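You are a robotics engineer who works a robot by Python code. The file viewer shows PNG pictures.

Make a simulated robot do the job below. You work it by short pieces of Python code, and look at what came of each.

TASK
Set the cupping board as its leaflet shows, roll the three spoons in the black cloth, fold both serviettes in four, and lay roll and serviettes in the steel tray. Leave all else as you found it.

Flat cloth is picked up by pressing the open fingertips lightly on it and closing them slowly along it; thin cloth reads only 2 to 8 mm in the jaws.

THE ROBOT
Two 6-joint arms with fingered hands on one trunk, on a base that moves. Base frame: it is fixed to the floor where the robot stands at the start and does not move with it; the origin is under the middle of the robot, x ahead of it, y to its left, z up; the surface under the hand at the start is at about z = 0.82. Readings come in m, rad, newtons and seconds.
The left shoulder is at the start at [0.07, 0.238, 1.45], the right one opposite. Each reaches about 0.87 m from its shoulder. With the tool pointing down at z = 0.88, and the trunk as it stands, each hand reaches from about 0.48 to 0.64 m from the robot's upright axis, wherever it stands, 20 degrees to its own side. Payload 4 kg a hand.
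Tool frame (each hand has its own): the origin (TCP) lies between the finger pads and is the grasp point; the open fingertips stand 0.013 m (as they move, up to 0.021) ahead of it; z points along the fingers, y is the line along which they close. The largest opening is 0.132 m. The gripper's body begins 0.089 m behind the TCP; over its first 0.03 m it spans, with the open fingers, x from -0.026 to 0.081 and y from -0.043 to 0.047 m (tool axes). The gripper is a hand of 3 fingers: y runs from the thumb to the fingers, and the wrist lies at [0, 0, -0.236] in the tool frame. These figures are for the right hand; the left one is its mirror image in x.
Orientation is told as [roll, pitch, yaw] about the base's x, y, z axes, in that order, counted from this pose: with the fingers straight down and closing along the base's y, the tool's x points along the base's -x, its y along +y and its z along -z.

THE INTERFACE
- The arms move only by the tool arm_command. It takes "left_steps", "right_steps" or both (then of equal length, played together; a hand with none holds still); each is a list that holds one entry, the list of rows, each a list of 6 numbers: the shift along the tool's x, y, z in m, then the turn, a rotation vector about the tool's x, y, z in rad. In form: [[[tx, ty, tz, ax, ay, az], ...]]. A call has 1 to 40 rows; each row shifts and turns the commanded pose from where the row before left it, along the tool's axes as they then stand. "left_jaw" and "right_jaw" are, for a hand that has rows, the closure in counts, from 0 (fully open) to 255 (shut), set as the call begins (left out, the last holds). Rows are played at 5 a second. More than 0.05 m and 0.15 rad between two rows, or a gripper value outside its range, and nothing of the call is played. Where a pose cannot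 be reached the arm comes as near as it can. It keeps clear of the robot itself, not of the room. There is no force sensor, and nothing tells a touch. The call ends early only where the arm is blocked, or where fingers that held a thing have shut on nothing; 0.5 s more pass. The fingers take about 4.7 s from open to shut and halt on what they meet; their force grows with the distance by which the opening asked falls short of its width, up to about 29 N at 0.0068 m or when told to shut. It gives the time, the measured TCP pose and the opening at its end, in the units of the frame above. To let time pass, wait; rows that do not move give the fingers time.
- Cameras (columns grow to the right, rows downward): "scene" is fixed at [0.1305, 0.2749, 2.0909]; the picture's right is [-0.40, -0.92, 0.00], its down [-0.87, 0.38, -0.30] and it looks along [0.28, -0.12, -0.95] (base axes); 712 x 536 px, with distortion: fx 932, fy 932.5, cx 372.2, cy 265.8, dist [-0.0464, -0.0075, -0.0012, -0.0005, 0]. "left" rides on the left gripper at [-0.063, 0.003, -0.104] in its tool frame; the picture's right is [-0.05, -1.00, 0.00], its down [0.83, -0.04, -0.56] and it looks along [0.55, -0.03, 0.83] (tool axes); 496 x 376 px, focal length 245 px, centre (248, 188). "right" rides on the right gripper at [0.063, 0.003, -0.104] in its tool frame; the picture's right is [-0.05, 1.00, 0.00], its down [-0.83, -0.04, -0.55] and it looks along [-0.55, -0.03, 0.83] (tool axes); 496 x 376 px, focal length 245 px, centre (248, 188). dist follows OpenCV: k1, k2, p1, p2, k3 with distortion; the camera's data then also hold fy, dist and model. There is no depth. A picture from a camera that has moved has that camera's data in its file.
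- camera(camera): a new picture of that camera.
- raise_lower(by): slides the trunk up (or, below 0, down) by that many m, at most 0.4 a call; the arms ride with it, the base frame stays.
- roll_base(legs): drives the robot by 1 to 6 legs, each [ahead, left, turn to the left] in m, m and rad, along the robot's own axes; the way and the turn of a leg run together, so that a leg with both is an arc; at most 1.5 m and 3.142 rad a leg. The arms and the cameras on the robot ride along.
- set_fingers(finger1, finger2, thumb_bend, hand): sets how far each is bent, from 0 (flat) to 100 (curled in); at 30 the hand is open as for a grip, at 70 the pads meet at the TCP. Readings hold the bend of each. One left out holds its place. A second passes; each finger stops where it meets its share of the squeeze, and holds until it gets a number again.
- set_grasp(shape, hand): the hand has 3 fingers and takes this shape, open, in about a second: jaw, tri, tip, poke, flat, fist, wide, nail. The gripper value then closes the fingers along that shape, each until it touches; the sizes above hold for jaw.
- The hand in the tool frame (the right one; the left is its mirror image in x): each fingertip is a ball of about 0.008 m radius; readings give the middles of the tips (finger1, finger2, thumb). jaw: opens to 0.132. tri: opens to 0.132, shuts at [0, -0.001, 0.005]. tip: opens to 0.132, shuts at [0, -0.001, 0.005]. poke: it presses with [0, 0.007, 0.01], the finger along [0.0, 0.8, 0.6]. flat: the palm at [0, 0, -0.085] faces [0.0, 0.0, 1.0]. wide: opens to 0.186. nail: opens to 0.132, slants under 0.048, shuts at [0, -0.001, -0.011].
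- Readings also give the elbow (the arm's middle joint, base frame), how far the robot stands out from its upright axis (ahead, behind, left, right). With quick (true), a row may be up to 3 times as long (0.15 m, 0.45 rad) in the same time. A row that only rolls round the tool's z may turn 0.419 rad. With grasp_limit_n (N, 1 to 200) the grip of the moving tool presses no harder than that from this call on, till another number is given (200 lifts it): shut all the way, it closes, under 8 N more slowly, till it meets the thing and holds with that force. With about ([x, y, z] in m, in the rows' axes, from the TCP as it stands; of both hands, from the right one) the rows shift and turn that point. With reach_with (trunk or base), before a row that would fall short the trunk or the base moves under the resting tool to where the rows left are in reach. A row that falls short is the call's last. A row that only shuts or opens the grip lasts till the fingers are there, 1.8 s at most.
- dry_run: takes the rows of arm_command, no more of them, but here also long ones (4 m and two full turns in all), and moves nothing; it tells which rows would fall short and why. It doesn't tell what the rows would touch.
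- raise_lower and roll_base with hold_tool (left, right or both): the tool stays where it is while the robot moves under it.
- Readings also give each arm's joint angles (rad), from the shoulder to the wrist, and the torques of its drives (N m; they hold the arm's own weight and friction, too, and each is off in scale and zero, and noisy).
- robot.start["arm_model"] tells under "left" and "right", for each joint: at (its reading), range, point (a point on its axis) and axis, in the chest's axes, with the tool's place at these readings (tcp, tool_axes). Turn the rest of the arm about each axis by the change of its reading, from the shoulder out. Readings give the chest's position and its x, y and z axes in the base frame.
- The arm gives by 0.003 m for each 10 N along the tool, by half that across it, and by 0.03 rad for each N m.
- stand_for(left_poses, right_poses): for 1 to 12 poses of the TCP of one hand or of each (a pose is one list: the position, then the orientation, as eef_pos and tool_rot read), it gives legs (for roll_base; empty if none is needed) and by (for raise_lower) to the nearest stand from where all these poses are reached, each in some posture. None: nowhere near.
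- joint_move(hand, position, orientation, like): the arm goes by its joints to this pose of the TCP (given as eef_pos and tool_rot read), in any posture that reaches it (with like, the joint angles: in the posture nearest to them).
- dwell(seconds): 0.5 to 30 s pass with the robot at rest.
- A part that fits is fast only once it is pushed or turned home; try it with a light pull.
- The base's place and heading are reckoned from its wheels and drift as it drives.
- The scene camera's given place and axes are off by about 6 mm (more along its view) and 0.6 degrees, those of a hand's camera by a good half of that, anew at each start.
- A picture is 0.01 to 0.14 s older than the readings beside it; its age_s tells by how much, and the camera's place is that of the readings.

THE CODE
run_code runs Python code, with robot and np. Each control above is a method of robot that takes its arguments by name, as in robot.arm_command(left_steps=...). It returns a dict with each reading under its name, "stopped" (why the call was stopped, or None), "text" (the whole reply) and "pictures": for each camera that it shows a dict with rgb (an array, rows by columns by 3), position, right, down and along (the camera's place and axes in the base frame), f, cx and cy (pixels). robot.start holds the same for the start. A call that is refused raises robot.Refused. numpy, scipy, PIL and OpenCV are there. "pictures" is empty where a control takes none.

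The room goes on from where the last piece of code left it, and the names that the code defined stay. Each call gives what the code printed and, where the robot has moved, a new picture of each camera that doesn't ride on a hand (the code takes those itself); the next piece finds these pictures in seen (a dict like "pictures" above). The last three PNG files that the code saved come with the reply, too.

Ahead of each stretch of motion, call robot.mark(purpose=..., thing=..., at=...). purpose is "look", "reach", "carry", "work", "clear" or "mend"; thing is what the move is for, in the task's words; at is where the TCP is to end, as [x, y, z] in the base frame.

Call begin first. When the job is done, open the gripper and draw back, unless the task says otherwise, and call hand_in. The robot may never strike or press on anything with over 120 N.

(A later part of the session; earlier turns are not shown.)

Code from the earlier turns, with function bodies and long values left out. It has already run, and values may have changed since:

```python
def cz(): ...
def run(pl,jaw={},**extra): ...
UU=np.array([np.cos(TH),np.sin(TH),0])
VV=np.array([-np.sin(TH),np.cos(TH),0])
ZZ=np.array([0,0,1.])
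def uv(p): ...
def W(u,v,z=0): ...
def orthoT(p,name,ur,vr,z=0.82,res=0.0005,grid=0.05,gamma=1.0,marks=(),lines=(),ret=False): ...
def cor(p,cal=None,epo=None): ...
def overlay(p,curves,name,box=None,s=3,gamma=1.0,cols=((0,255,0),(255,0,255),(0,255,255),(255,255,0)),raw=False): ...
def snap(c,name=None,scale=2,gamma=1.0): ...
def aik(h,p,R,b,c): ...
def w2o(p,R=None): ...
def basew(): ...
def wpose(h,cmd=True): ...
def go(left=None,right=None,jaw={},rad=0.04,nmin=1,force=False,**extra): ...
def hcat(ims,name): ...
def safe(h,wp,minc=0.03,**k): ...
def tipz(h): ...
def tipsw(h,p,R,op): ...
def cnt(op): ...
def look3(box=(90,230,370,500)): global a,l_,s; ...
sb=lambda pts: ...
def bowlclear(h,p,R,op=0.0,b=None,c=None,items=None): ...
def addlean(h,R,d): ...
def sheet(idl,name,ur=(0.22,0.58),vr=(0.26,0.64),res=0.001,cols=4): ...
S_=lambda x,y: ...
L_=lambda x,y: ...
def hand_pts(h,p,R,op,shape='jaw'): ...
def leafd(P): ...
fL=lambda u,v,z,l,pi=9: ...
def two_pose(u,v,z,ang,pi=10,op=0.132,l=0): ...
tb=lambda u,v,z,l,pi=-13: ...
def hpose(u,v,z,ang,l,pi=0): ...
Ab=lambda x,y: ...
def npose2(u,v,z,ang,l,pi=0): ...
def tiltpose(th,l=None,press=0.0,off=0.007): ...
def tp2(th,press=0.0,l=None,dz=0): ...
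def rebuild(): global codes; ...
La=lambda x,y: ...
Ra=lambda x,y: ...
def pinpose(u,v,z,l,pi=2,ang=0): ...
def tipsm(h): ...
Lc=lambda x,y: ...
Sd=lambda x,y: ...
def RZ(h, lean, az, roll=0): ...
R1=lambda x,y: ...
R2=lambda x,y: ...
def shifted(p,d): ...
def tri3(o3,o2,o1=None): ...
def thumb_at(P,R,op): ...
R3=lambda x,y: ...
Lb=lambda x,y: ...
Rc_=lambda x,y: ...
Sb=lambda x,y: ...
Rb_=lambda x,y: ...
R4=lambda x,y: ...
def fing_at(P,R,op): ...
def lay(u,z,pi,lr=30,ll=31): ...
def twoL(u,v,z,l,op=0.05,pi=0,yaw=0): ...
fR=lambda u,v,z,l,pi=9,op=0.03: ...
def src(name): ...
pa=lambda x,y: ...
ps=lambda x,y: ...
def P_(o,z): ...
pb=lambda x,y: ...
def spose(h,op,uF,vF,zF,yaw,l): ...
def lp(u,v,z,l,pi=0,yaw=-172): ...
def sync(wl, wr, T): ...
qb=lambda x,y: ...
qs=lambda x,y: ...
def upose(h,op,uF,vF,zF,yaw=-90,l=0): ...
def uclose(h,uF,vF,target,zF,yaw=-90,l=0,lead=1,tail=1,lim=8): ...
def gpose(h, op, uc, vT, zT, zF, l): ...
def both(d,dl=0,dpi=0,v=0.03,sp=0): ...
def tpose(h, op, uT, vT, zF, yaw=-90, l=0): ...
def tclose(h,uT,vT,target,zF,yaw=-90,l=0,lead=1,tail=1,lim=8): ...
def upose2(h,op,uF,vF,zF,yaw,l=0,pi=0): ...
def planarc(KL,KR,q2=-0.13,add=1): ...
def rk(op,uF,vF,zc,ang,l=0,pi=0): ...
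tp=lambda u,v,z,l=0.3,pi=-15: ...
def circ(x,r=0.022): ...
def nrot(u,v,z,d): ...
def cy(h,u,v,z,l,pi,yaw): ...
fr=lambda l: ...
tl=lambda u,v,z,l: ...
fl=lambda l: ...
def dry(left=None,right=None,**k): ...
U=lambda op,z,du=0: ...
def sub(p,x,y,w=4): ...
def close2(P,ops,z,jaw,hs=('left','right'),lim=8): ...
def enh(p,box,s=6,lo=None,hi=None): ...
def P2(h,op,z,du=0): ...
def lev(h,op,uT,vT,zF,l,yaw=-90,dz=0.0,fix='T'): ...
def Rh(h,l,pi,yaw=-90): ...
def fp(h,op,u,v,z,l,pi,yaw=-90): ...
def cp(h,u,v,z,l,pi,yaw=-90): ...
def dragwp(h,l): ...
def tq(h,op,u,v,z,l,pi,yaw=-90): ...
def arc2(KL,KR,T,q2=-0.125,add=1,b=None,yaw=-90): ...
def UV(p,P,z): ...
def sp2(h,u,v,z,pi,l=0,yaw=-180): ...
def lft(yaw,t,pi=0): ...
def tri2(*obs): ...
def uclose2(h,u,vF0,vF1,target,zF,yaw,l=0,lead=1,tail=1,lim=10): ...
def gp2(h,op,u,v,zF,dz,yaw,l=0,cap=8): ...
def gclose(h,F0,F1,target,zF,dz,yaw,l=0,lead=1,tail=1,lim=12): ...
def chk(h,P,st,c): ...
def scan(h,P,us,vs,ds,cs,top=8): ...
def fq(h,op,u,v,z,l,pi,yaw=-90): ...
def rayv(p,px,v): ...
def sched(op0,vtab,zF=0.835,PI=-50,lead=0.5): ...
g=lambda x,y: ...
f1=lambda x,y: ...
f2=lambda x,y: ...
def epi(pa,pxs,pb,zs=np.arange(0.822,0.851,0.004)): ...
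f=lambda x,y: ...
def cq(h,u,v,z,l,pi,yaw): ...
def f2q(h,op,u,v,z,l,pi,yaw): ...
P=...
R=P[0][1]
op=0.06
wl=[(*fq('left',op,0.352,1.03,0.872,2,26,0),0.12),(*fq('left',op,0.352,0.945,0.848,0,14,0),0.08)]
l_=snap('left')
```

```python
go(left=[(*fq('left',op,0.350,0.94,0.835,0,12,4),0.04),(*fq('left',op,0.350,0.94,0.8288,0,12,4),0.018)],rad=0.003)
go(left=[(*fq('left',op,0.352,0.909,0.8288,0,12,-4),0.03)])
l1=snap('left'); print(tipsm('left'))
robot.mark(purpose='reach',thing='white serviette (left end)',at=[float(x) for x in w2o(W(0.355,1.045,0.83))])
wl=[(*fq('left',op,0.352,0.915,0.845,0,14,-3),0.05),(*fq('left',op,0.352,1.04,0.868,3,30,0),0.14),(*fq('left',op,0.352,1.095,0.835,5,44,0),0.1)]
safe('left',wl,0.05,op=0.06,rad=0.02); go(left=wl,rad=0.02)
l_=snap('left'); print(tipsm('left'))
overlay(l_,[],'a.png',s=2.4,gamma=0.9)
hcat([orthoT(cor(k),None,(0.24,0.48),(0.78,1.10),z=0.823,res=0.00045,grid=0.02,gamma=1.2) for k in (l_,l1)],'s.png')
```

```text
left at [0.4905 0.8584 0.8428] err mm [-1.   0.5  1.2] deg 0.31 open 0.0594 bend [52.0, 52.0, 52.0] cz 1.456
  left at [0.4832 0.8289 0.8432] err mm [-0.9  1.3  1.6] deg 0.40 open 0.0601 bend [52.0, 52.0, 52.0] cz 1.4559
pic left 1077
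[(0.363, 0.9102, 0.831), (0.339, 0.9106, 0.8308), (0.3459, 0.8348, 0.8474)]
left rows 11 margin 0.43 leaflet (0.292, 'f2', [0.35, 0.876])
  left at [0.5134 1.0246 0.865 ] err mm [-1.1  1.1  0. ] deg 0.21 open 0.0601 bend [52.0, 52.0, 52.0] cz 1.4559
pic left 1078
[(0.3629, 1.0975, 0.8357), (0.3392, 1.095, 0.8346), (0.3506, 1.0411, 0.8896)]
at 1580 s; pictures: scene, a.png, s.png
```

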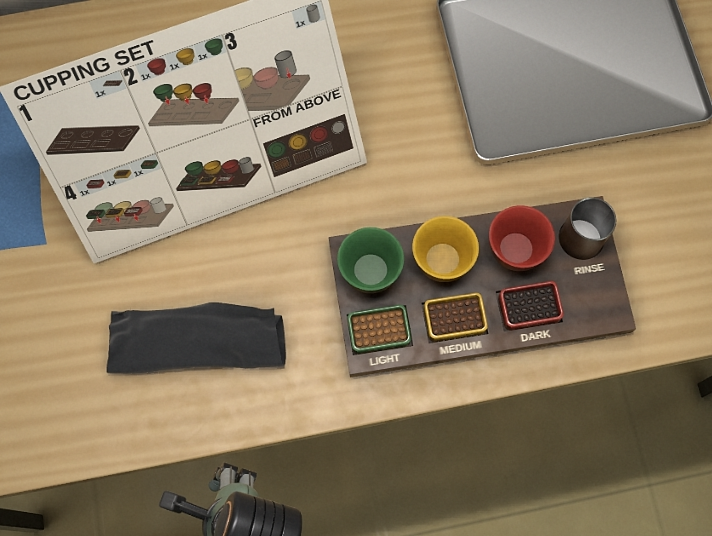

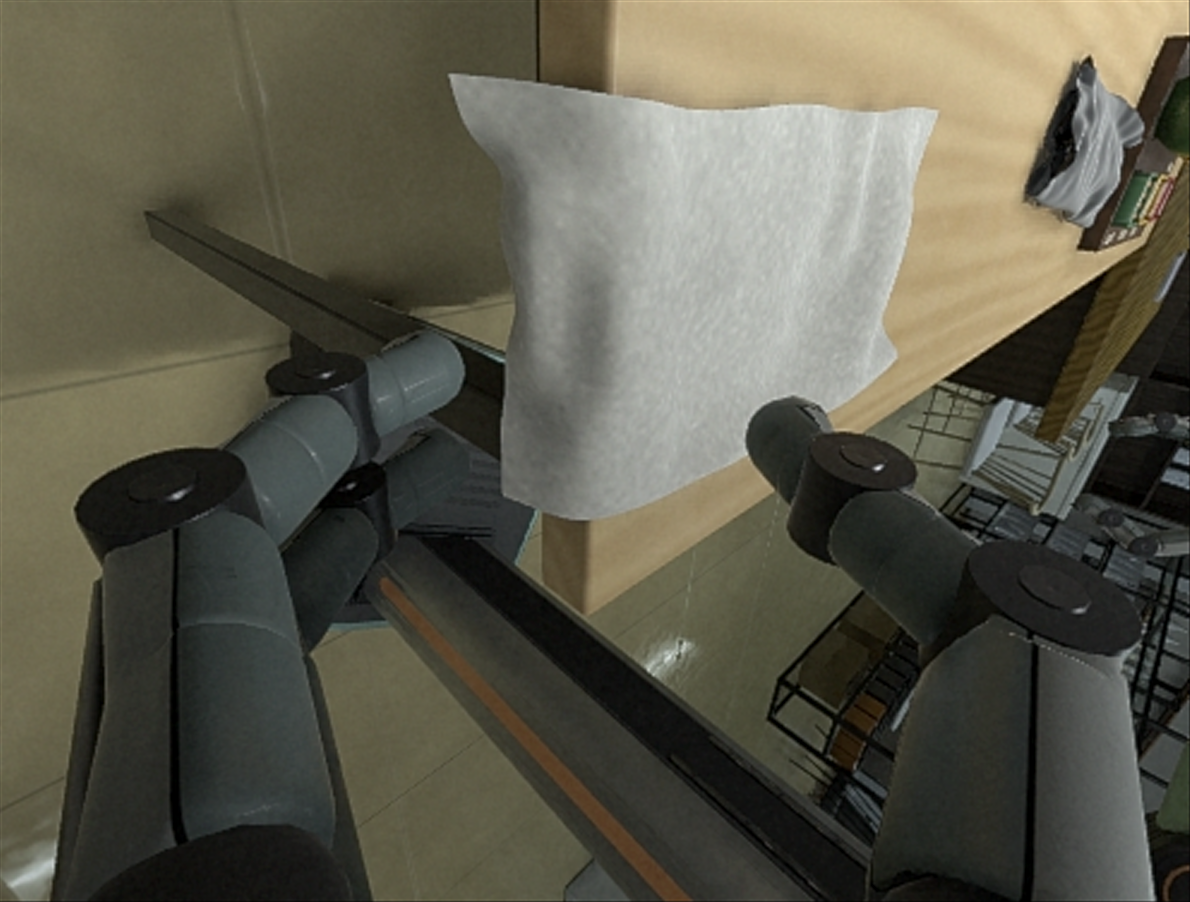

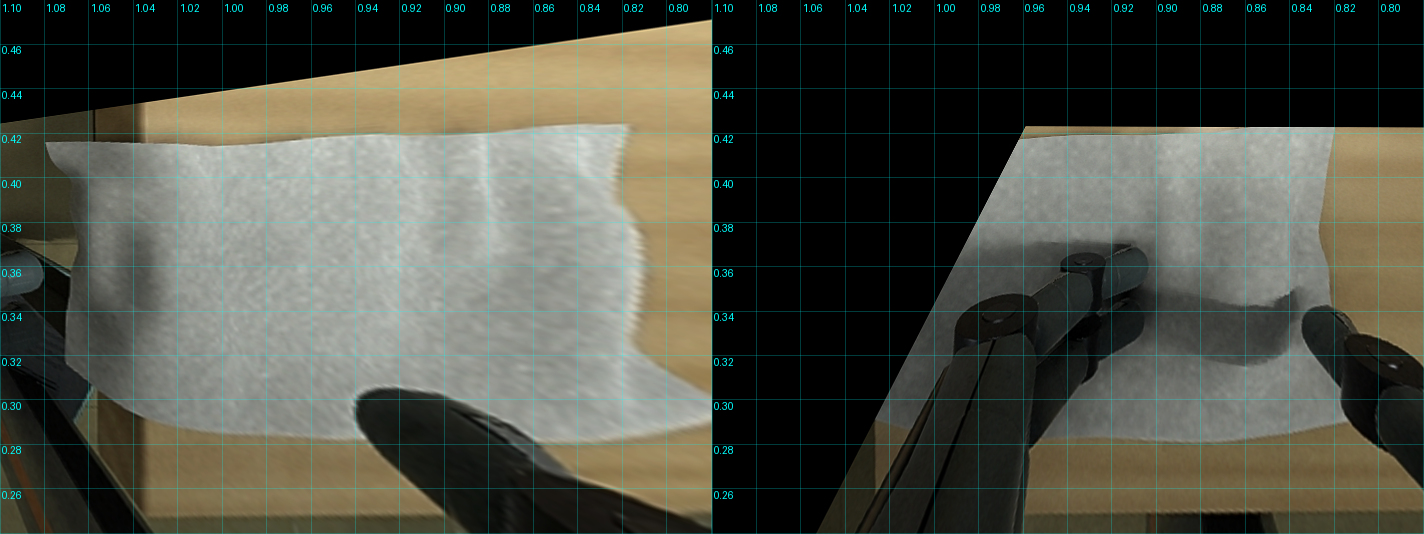

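```python
print(UV(l_,[f(615,50),f(590,560)],0.8195),[rayv(l_,p,1.034) for p in (f(538,50),f(541,560))])
PI=48; LL=5; uP=0.353
wl=[(*fq('left',op,uP,1.085,0.79,LL,PI-1,0),0.07),(*fq('left',op,uP,1.07,0.777,LL,PI,0),0.05),(*fq('left',op,uP,1.039,0.777,LL,PI,0),0.04)]
print([(tipsw('left',*w[:2],op)@np.c_[VV,ZZ]).round(4).tolist() for w in wl])
safe('left',wl,0.05,op=0.06,rad=0.008); go(left=wl,rad=0.008)
l1=l_; l_=snap('left'); print(tipsm('left'))
overlay(l_,[],'a.png',s=2.4,gamma=0.9)
```

```text
[(0.425, 1.031), (0.27, 1.03)] [(0.4259, 1.034, 0.7941), (0.2577, 1.034, 0.7959)]
[[[1.0858, 0.7907], [1.0842, 0.7893], [1.0331, 0.8469]], [[1.0708, 0.7777], [1.0692, 0.7763], [1.0191, 0.8348]], [[1.0398, 0.7777], [1.0382, 0.7763], [0.9881, 0.8348]]]
left rows 10 margin 0.60 leaflet (0.418, 'f2', [0.353, 1.017])
  left at [0.5069 0.9712 0.8089] err mm [-0.8  1.2  0.3] deg 0.17 open 0.0601 bend [52.0, 52.0, 52.0] cz 1.4559
pic left 1079
[(0.3639, 1.0417, 0.7779), (0.3402, 1.0391, 0.7771), (0.352, 0.989, 0.8355)]
at 1583 s; pictures: scene, a.png
```

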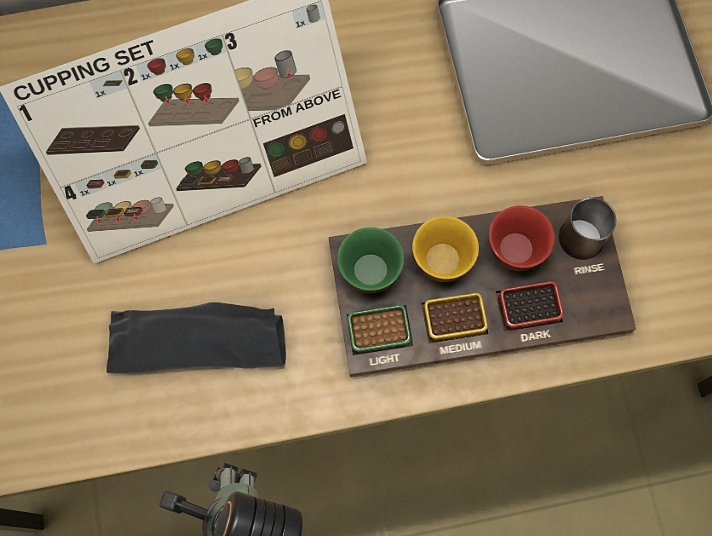

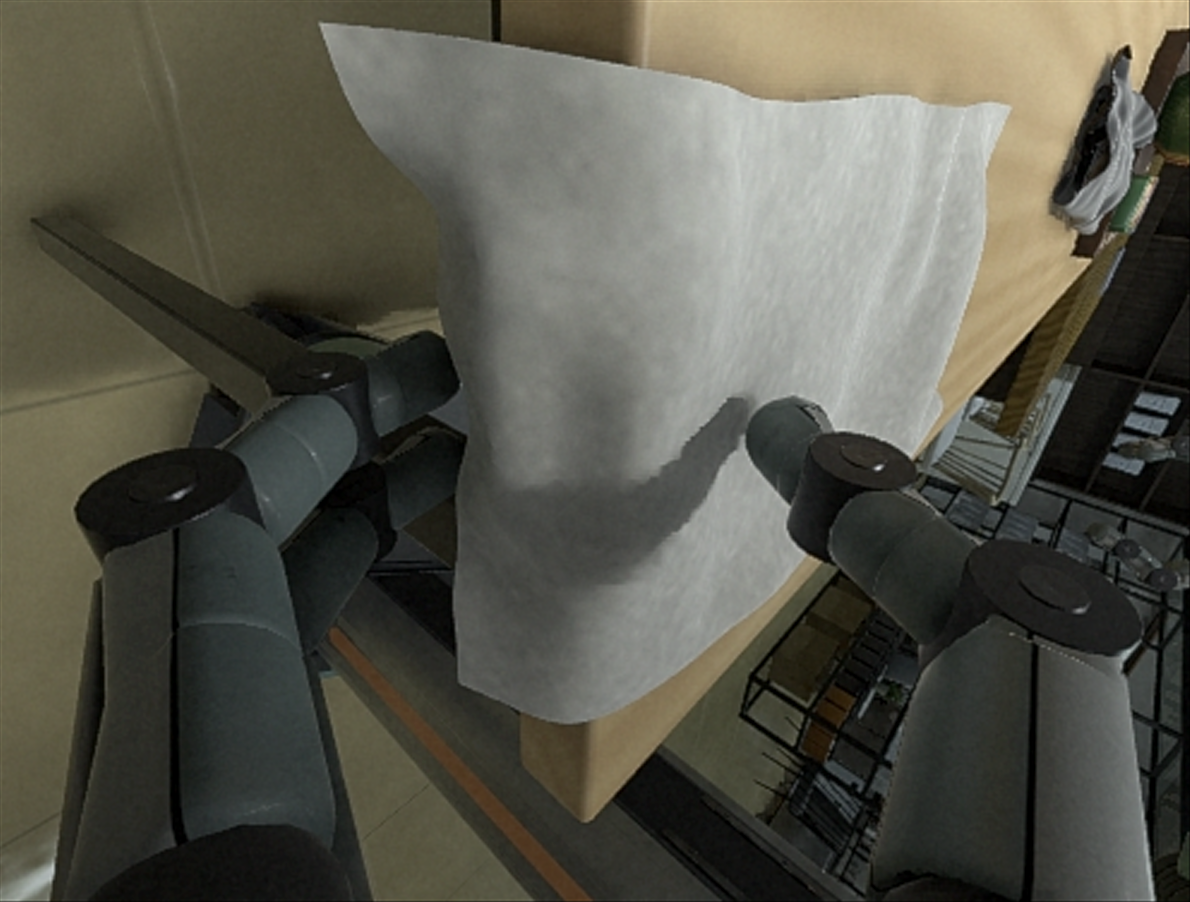

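```python
print(tri2((l1,f(450,73)),(l_,f(319,22))),tri2((l1,f(503,495)),(l_,f(458,683))),tri2((l1,f(516,305)),(l_,f(468,430))),tri2((l1,f(938,110)),(l_,f(1011,106))))
sch=[]; k=1
while True:
    o=max(0,0.060-0.0056*(k+0.5)); z=0.8352-(o+0.017)*np.sin(np.radians(PI))
    sch.append((o,float(np.interp(z,[0.778,0.786,0.797,0.81,0.822],[1.039,1.0445,1.048,1.050,1.048])),z)); k+=1
    if o==0: break
print(np.round(sch,4).tolist())
robot.mark(purpose='work',thing='white serviette (second fold)',at=[float(x) for x in w2o(W(0.355,0.85,0.845))])
n1=7
run({'left':[w2o(*fq('left',o,uP,v,z,LL,PI,0)) for o,v,z in sch[:n1]]},{'left':cnt(0.022)},grasp_limit_n=12)
l2=snap('left'); print(tipsm('left'))
overlay(l2,[],'a.png',s=2.4,gamma=0.9)
```

```text
((0.4181, 1.0633, 0.7974), [0.1, 0.1]) ((0.2939, 1.0501, 0.7938), [0.3, 0.3]) ((0.3627, 1.049, 0.802), [0.3, 0.3]) ((0.4243, 0.8192, 0.8233), [0.0, 0.0])
[[0.0516, 1.0433, 0.7842], [0.046, 1.0453, 0.7884], [0.0404, 1.0466, 0.7925], [0.0348, 1.0479, 0.7967], [0.0292, 1.0486, 0.8009], [0.0236, 1.0492, 0.805], [0.018, 1.0499, 0.8092], [0.0124, 1.0494, 0.8134], [0.0068, 1.0487, 0.8175], [0.0012, 1.0481, 0.8217], [0.0, 1.048, 0.8226]]
  left at [0.5109 0.9962 0.8251] err mm [-0.4  1.5 -0.1] deg 0.10 open 0.0154 bend [68.0, 68.0, 66.0] cz 1.4559
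pic left 1080
[(0.3635, 1.0499, 0.8138), (0.3405, 1.0481, 0.812), (0.3522, 1.0338, 0.833)]
at 1585 s; pictures: scene, a.png
```

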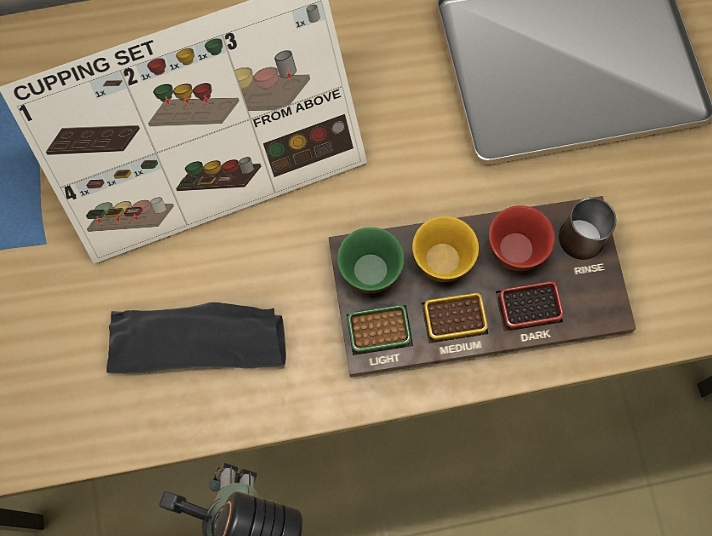

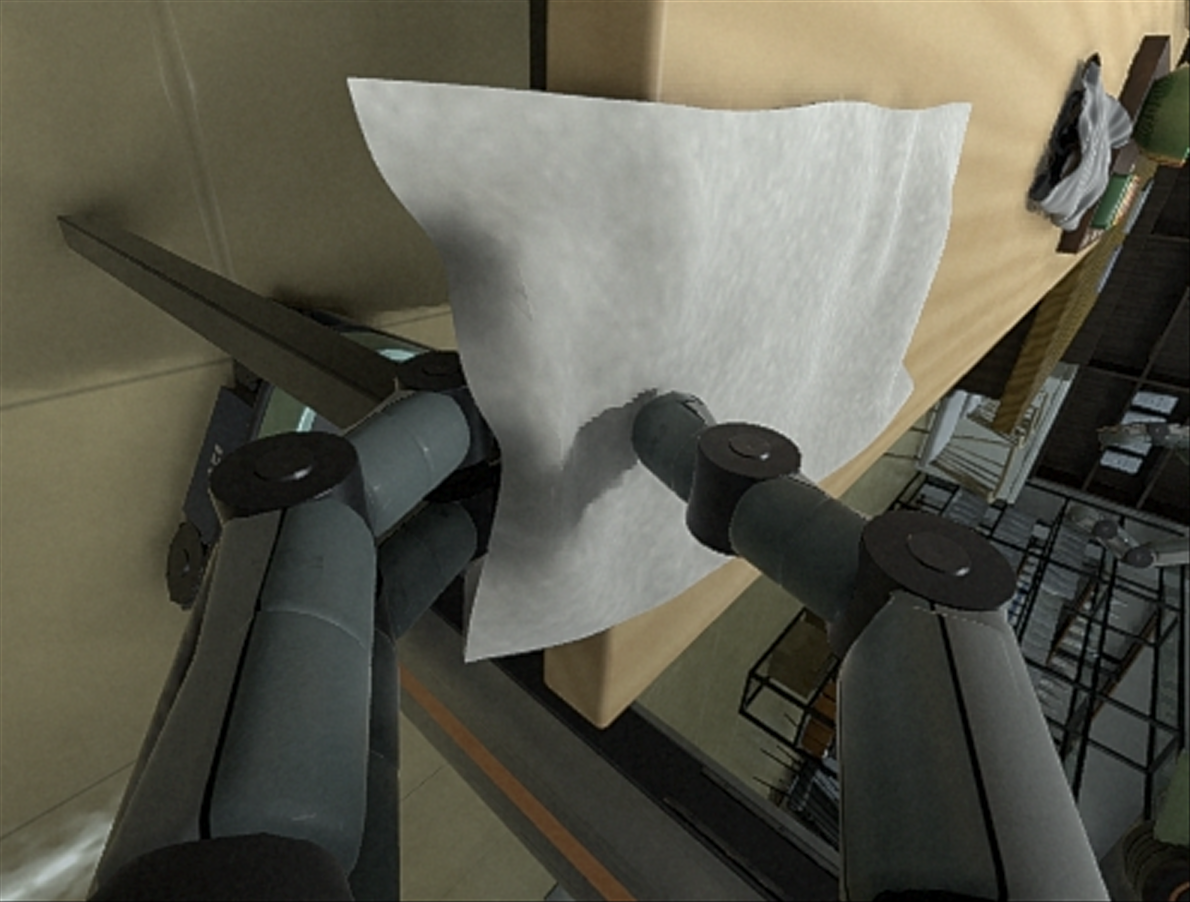

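```python
run({'left':[w2o(*fq('left',o,uP,v,z,LL,PI,0)) for o,v,z in [(0.008,1.0485,0.817),(0.003,1.048,0.821),(0,1.047,0.824),(0,1.047,0.824),(0,1.047,0.824)]]},{'left':255},grasp_limit_n=12)
l1=snap('left'); print(tipsm('left'))
p,R=wpose('left'); c=p+0.004*R[:,2]; print(uv(c),c[2])
wl=[(*cq('left',uP,1.03,0.862,3,44,0),0.05),(*cq('left',0.354,0.995,0.897,0,34,0),0.06)]
safe('left',wl,0.03,op=0,rad=0.02); go(left=wl,rad=0.02)
l2=snap('left'); print(tipsm('left'))
hcat([overlay(k,[],None,s=1.6,gamma=0.8) for k in (l1,l2)],'a.png')
orthoT(cor(l2),'s.png',(0.24,0.48),(0.78,1.10),z=0.823,res=0.0004,grid=0.02,gamma=1.2)
```

```text
left at [0.5116 0.9993 0.8338] err mm [-0.2  1.5  0.5] deg 0.10 open 0.0046 bend [71.0, 71.0, 71.0] cz 1.4559
pic left 1081
[(0.3646, 1.0496, 0.8266), (0.3401, 1.0486, 0.8267), (0.3523, 1.0427, 0.8379)]
[0.3529 1.0424] 0.8306117429662047
left rows 8 margin 0.47 leaflet (0.422, 'f2', [0.354, 0.998])
  left at [0.5062 0.9516 0.9011] err mm [-0.1  1.3  0.3] deg 0.14 open 0.0018 bend [71.0, 71.0, 72.0] cz 1.4559
pic left 1082
[(0.3658, 1.0027, 0.894), (0.3416, 1.0024, 0.8932), (0.354, 0.9934, 0.9028)]
at 1589 s; pictures: scene, a.png, s.png
```

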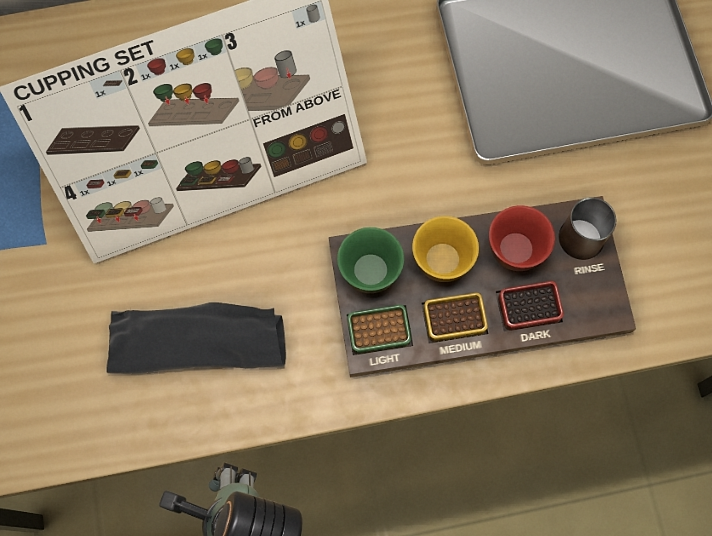

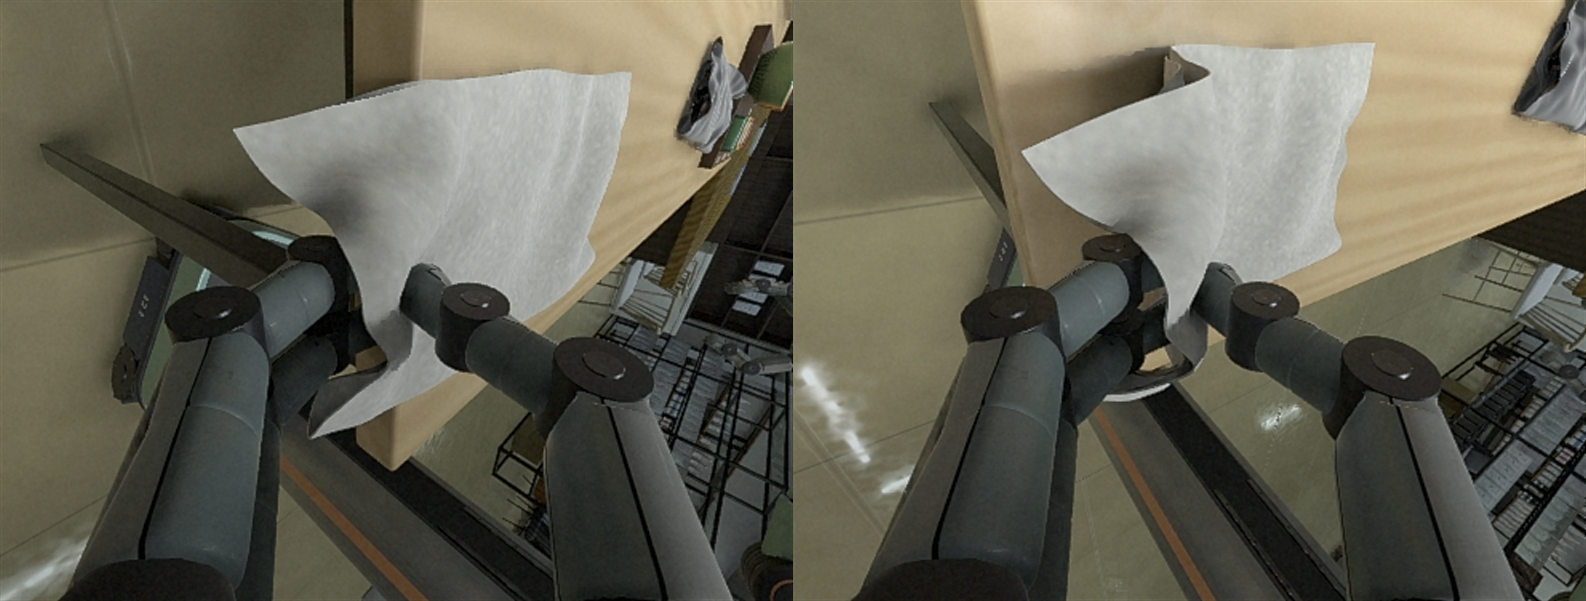

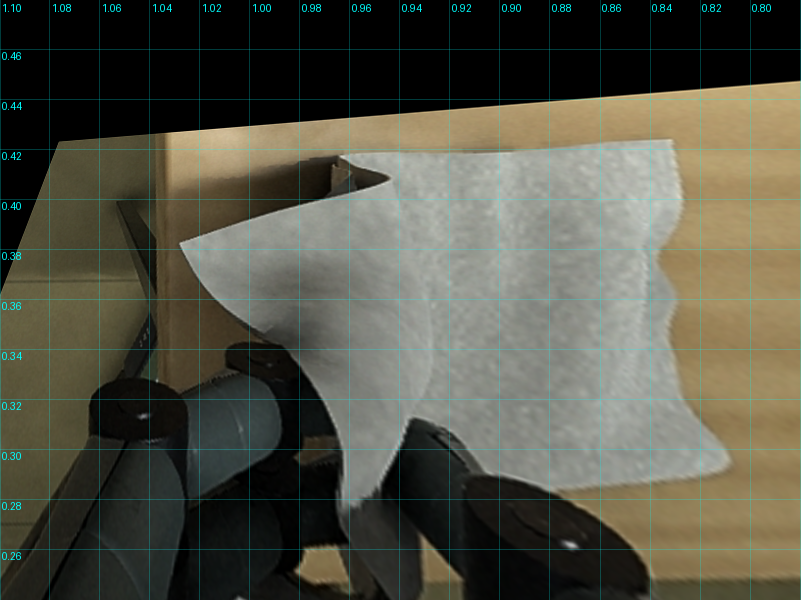

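```python
KK=[(0.354,0.965,0.915,0,12,0),(0.355,0.93,0.912,0,-15,0),(0.355,0.905,0.897,0,-38,0)]
for k in KK+[(0.355,0.865,0.855,0,-35,0),(0.355,0.865,0.855,-8,-40,0)]:
    q=aik('left',*cq('left',*k),basew(),cz()); print(k,q.round(2).tolist())
wl=[(*cq('left',*k),0.06) for k in KK]
safe('left',wl,0.03,op=0,rad=0.02); go(left=wl,rad=0.02)
l1=l2; l2=snap('left'); print(tipsm('left'))
overlay(l2,[],'a.png',s=2.4,gamma=0.9)
orthoT(cor(l2),'s.png',(0.24,0.48),(0.78,1.10),z=0.823,res=0.0004,grid=0.02,gamma=1.2)
```

```text
(0.354, 0.965, 0.915, 0, 12, 0) [-0.57, 0.95, 0.0, 1.89, 1.0, -1.06, 2.26]
(0.355, 0.93, 0.912, 0, -15, 0) [-0.23, 0.3, 0.0, 1.88, 0.07, -1.78, 2.12]
(0.355, 0.905, 0.897, 0, -38, 0) [-0.04, -0.07, 0.0, 1.55, -0.66, -1.81, 2.01]
(0.355, 0.865, 0.855, 0, -35, 0) [0.03, -0.12, 0.0, 1.35, -0.65, -1.7, 2.11]
(0.355, 0.865, 0.855, -8, -40, 0) [0.17, -0.1, 0.0, 1.14, -0.61, -1.8, 2.16]
left rows 12 margin 0.11 leaflet (0.265, 'cam', [0.355, 0.902])
  left at [0.4935 0.8564 0.8999] err mm [-0.2  0.6 -0.7] deg 0.13 open 0.0015 bend [71.0, 71.0, 72.0] cz 1.4559
pic left 1083
[(0.3668, 0.9108, 0.9014), (0.3426, 0.9113, 0.9009), (0.355, 0.8995, 0.8953)]
at 1596 s; pictures: scene, a.png, s.png
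```

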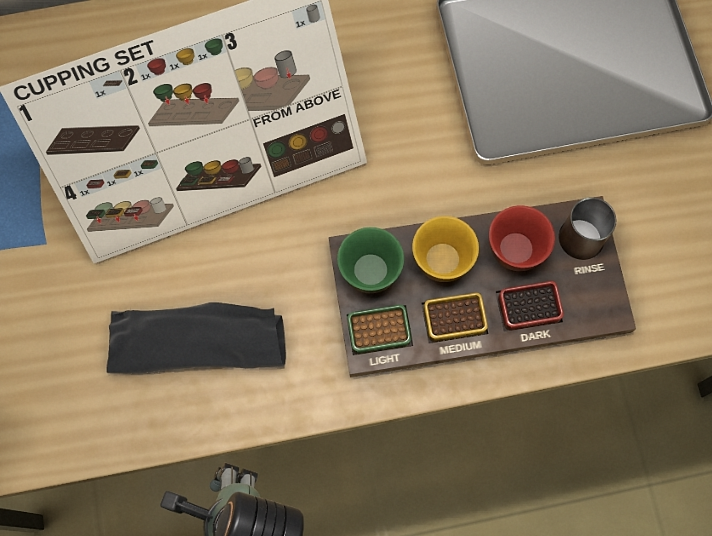

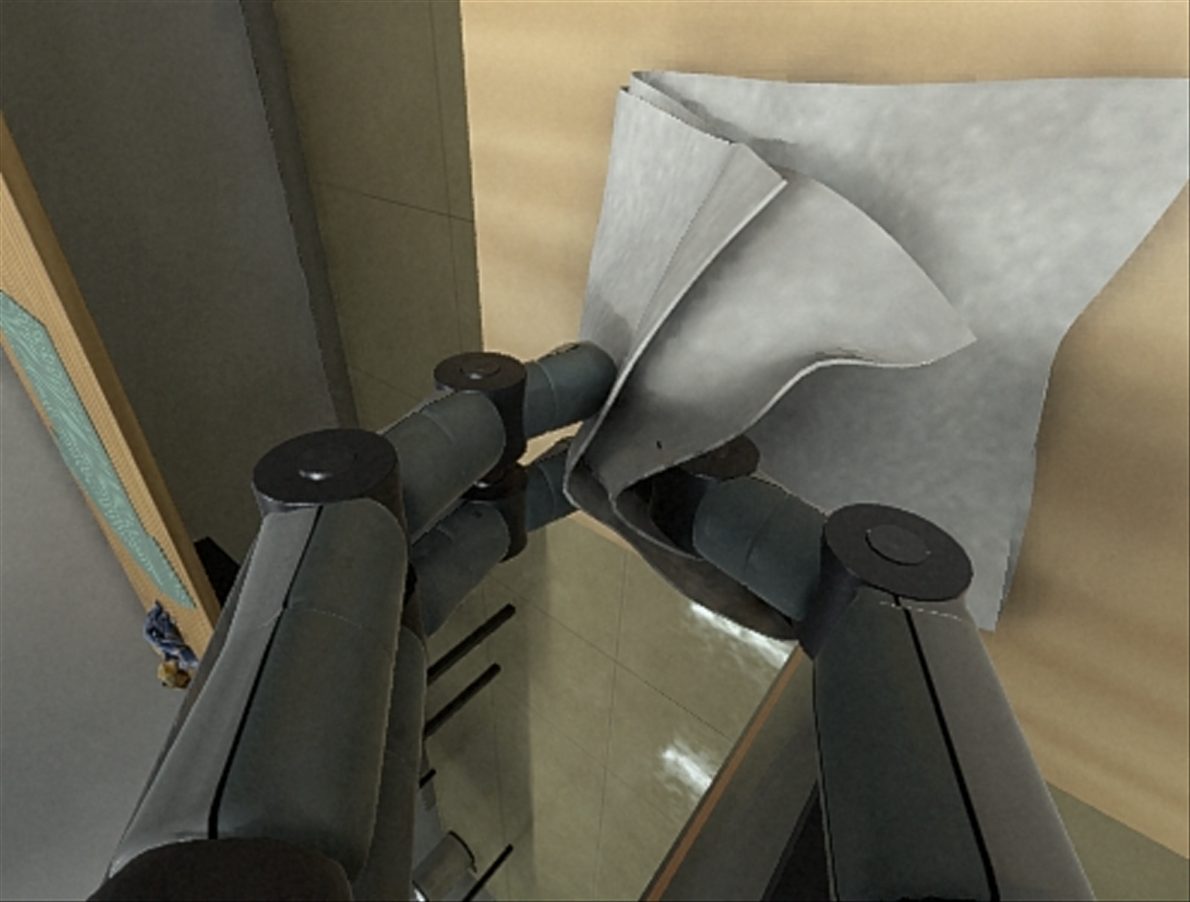

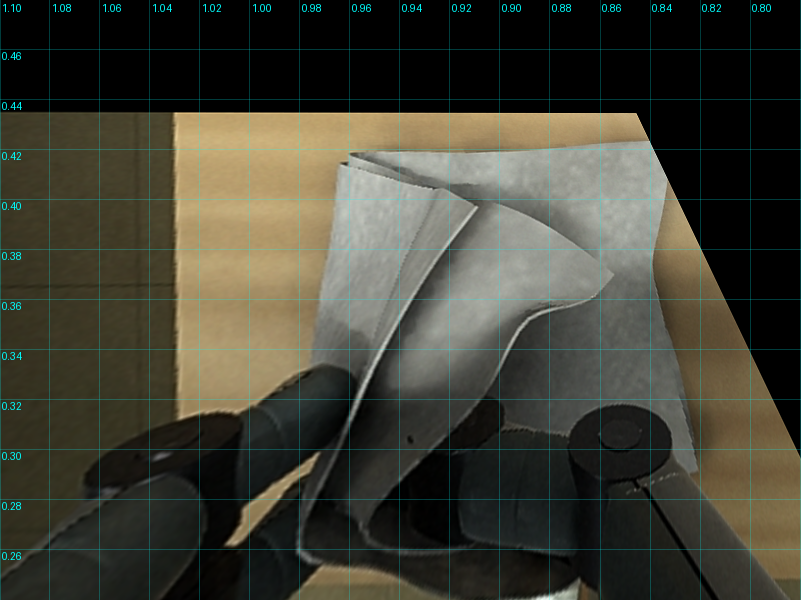

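```python
KK=[(0.355,0.882,0.877,0,-36,0),(0.355,0.867,0.853,-2,-31,0)]
wl=[(*cq('left',*k),0.04) for k in KK]
print([hand_pts('left',w[0],w[1],0.0)[:,2].min().round(4) for w in wl])
safe('left',wl,0.03,op=0,rad=0.02); go(left=wl,rad=0.02)
l1=l2; l2=snap('left'); print(tipsm('left'))
overlay(l2,[],'a.png',s=2.4,gamma=0.9)
orthoT(cor(l2),'s.png',(0.24,0.48),(0.78,1.10),z=0.823,res=0.0004,grid=0.02,gamma=1.2)
```

```text
[np.float64(0.872), np.float64(0.8485)]
left rows 8 margin 0.08 leaflet (0.234, 'cam', [0.355, 0.865])
  left at [0.4883 0.8194 0.8572] err mm [-0.2  0.8  0.3] deg 0.41 open 0.0015 bend [71.0, 71.0, 72.0] cz 1.4559
pic left 1084
[(0.3669, 0.8728, 0.8567), (0.3431, 0.8721, 0.8578), (0.3551, 0.8616, 0.853)]
at 1602 s; pictures: scene, a.png, s.png
```

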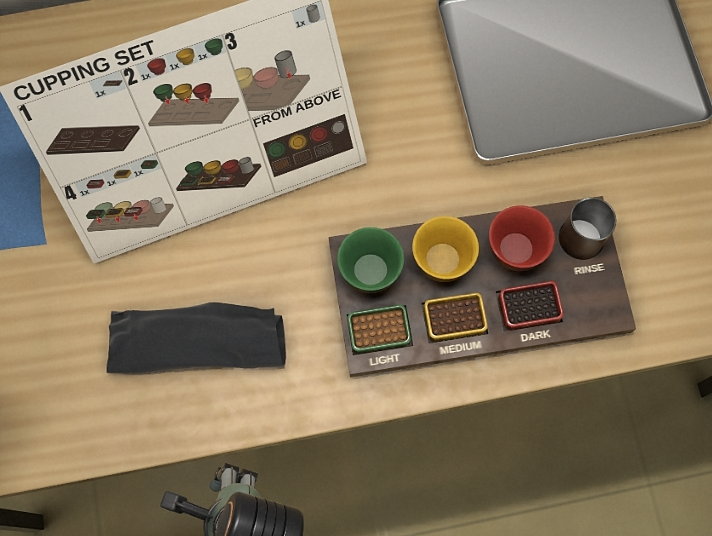

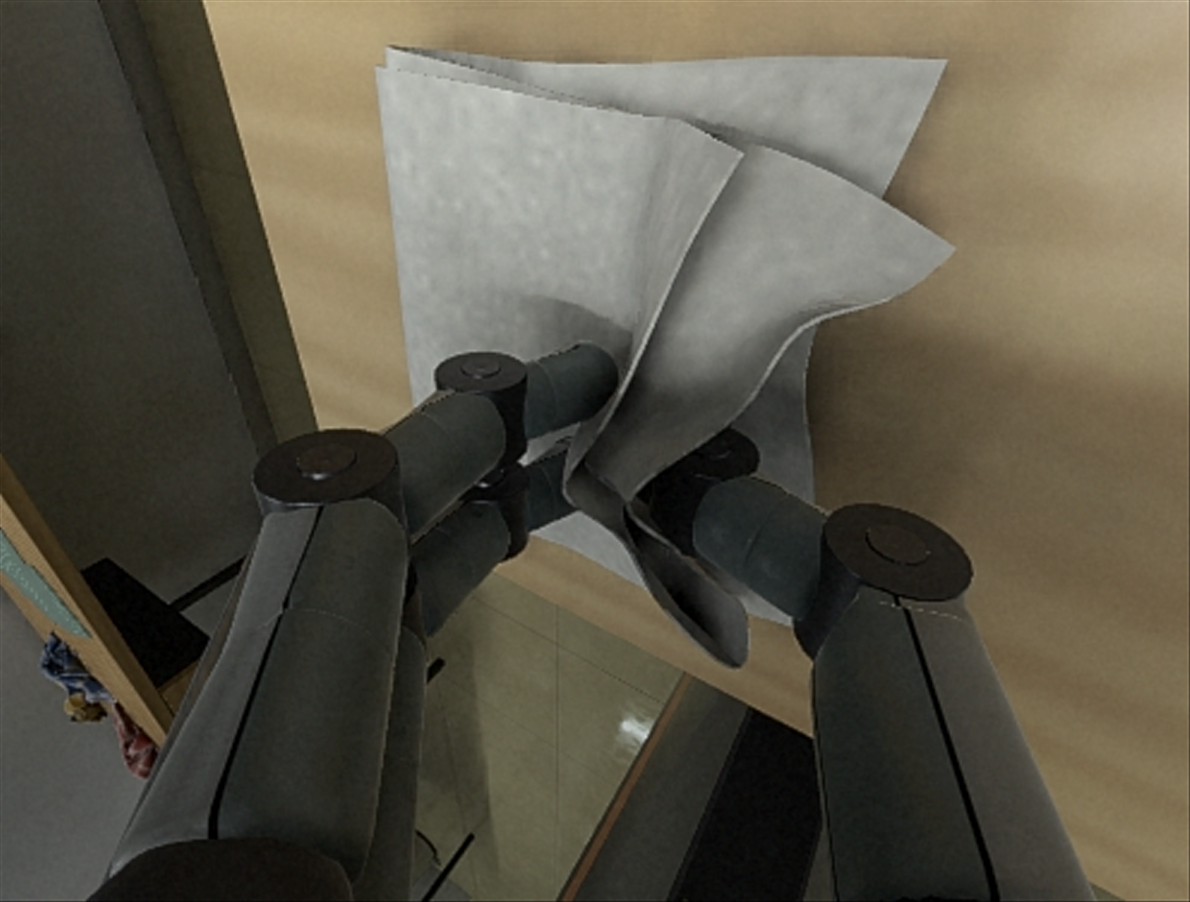

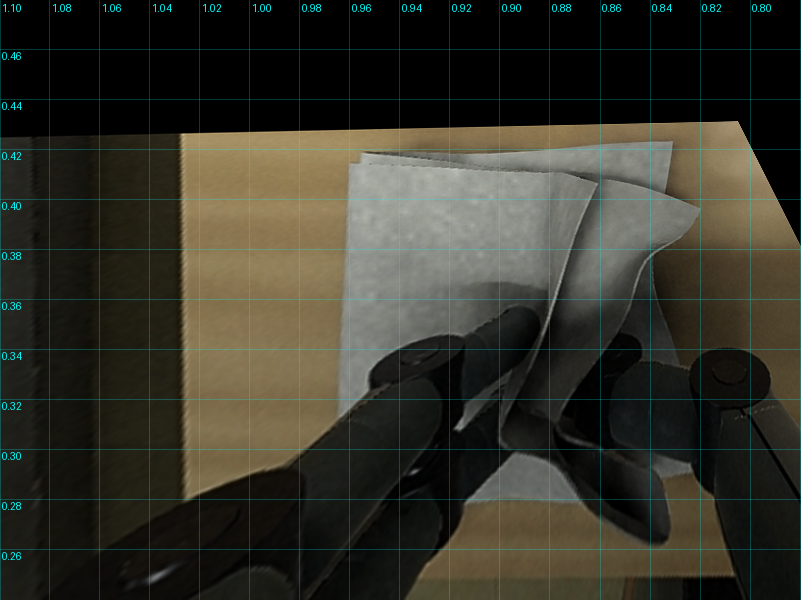

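```python
robot.mark(purpose='clear',thing='white serviette',at=[float(x) for x in w2o(W(0.355,0.80,0.85))])
go(left=[(*cq('left',0.355,0.864,0.851,-2,-28,0),0.006)],jaw={'left':cnt(0.018)},nmin=4)
l1=snap('left'); print(tipsm('left'))
KK=[(0.355,0.835,0.846,-3,-20,0),(0.355,0.80,0.845,-5,-12,0)]
for k in KK: print(aik('left',*cq('left',*k),basew(),cz()).round(2))
wl=[(*cq('left',*k),0.035) for k in KK]
safe('left',wl,0.03,op=0.02,rad=0.02); go(left=wl,rad=0.02)
l2=snap('left'); print(tipsm('left'))
hcat([overlay(k,[],None,s=1.6,gamma=0.9) for k in (l1,l2)],'a.png')
orthoT(cor(l2),'s.png',(0.24,0.48),(0.74,1.06),z=0.823,res=0.0004,grid=0.02,gamma=1.2)
```

```text
left at [0.4876 0.8173 0.855 ] err mm [-0.5  1.5 -0.1] deg 0.42 open 0.0183 bend [64.0, 64.0, 64.0] cz 1.4559
pic left 1085
[(0.3669, 0.8809, 0.8588), (0.3424, 0.8811, 0.8581), (0.3542, 0.8491, 0.8434)]
[ 0.01 -0.06  0.    1.45 -0.33 -1.67  2.08]
[ 0.03 -0.05  0.    1.45 -0.19 -1.66  2.08]
left rows 10 margin 0.11 leaflet (0.208, 'cam', [0.355, 0.799])
  left at [0.4793 0.7546 0.8493] err mm [-0.   0.9 -0.2] deg 0.33 open 0.0183 bend [64.0, 64.0, 64.0] cz 1.4559
pic left 1086
[(0.3673, 0.8182, 0.8474), (0.3428, 0.8178, 0.8479), (0.3549, 0.7832, 0.8421)]
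at 1606 s; pictures: scene, a.png, s.png
```

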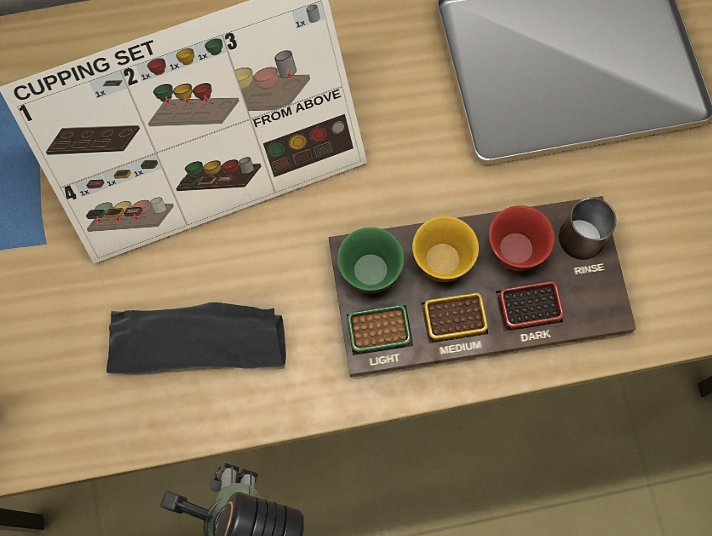

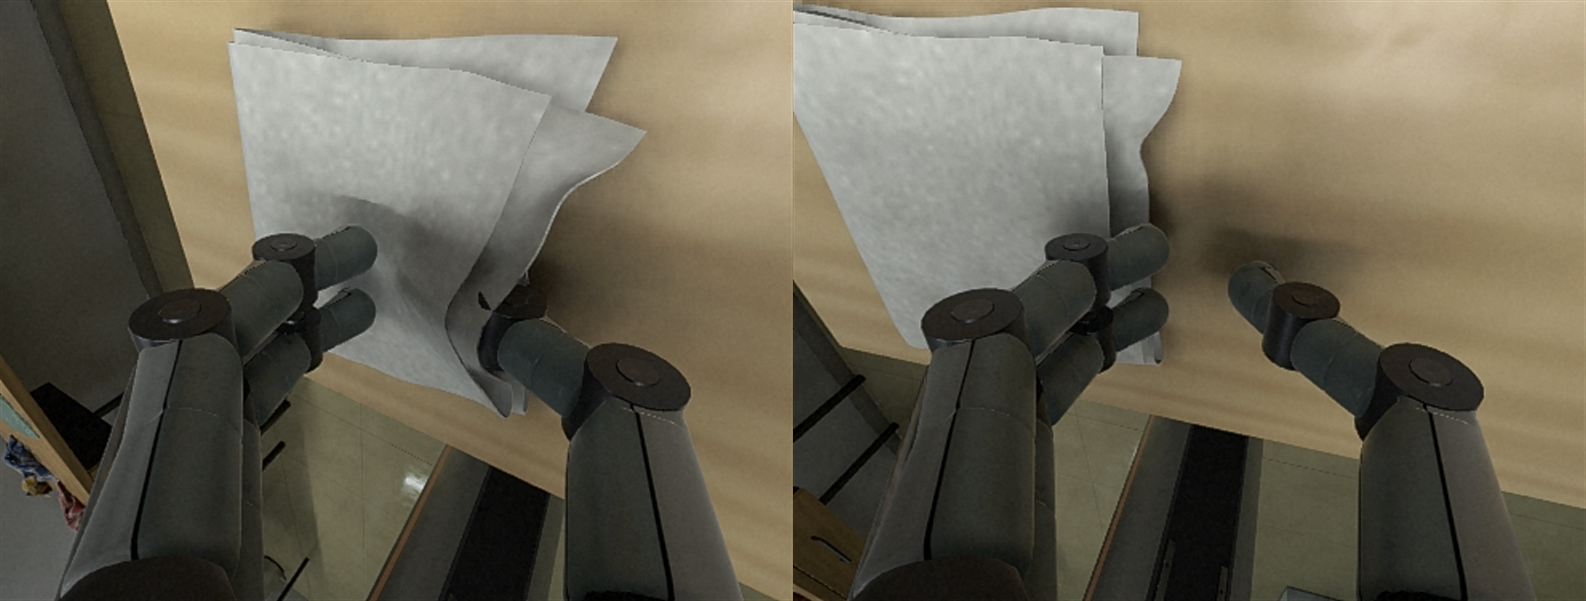

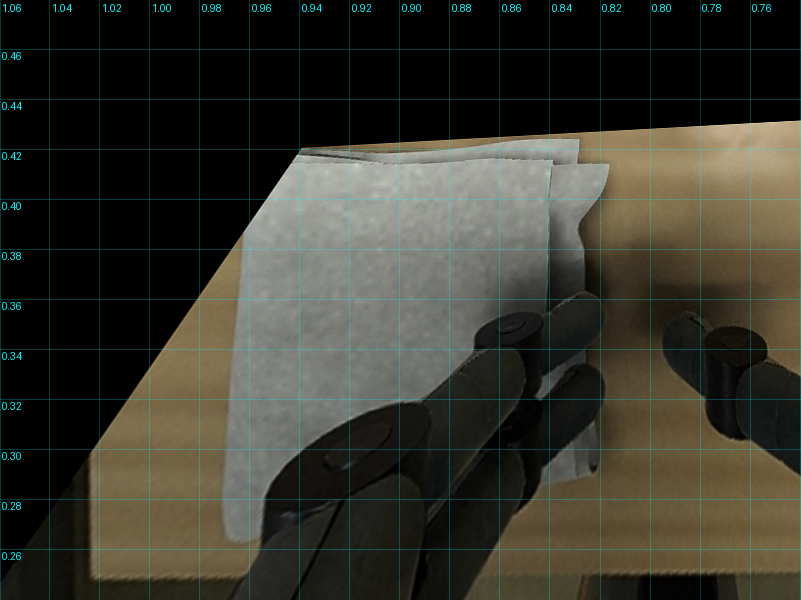

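```python
op=0.05
robot.mark(purpose='carry',thing='white serviette',at=[float(x) for x in w2o(fq('left',op,0.345,0.67,0.830,0,14,0)[0])])
for v_,l,pi in ((0.865,0,12),(0.77,0,12),(0.67,0,14),(0.67,0,20)): print(aik('left',*fq('left',op,0.345,v_,0.830,l,pi,0),basew(),cz()).round(2))
wl=[(*fq('left',op,0.354,0.83,0.866,0,0,0),0.05),(*fq('left',op,0.35,0.866,0.858,0,11,0),0.06)]
go(left=wl,rad=0.01,jaw={'left':cnt(op)})
l1=snap('left')
go(left=[(*fq('left',op,0.35,0.866,0.838,0,12,0),0.04),(*fq('left',op,0.35,0.866,0.8298,0,12,0),0.018)],rad=0.003); print(tipsm('left'))
go(left=[(*fq('left',op,0.348,0.79,0.8298,0,13,0),0.05)])
look3((0,300,200,520)); print(tipsm('left'))
hcat([orthoT(cor(l1),None,(0.24,0.48),(0.76,1.02),z=0.826,res=0.0004,grid=0.02,gamma=1.2),orthoT(cor(l_),None,(0.24,0.48),(0.68,0.94),z=0.826,res=0.0004,grid=0.02,gamma=1.2)],'a.png')
```

```text
[-0.25  0.26  0.    1.67  0.45 -1.32  2.05]
[-0.11 -0.    0.    1.58  0.19 -1.37  2.03]
[ 0.03 -0.2   0.    1.39  0.01 -1.31  2.05]
[-0.   -0.15  0.    1.44  0.16 -1.27  2.01]
  left at [0.4787 0.7909 0.8692] err mm [-0.4  1.3 -0. ] deg 0.34 open 0.0495 bend [55.0, 55.0, 55.0] cz 1.4559
pic left 1087
  left at [0.4795 0.7911 0.8429] err mm [0.4 1.3 1.3] deg 0.49 open 0.0495 bend [55.0, 55.0, 55.0] cz 1.456
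[(0.3619, 0.866, 0.8321), (0.338, 0.8673, 0.8304), (0.3505, 0.8022, 0.8452)]
  left at [0.4662 0.7161 0.8432] err mm [-0.1  1.1  1.1] deg 0.51 open 0.0495 bend [55.0, 55.0, 55.0] cz 1.4559
pic right 1088
pic left 1089
pic scene 1090
[(0.3594, 0.7897, 0.8319), (0.3355, 0.791, 0.8302), (0.348, 0.7261, 0.8461)]
at 1611 s; pictures: scene, s.png, a.png
```

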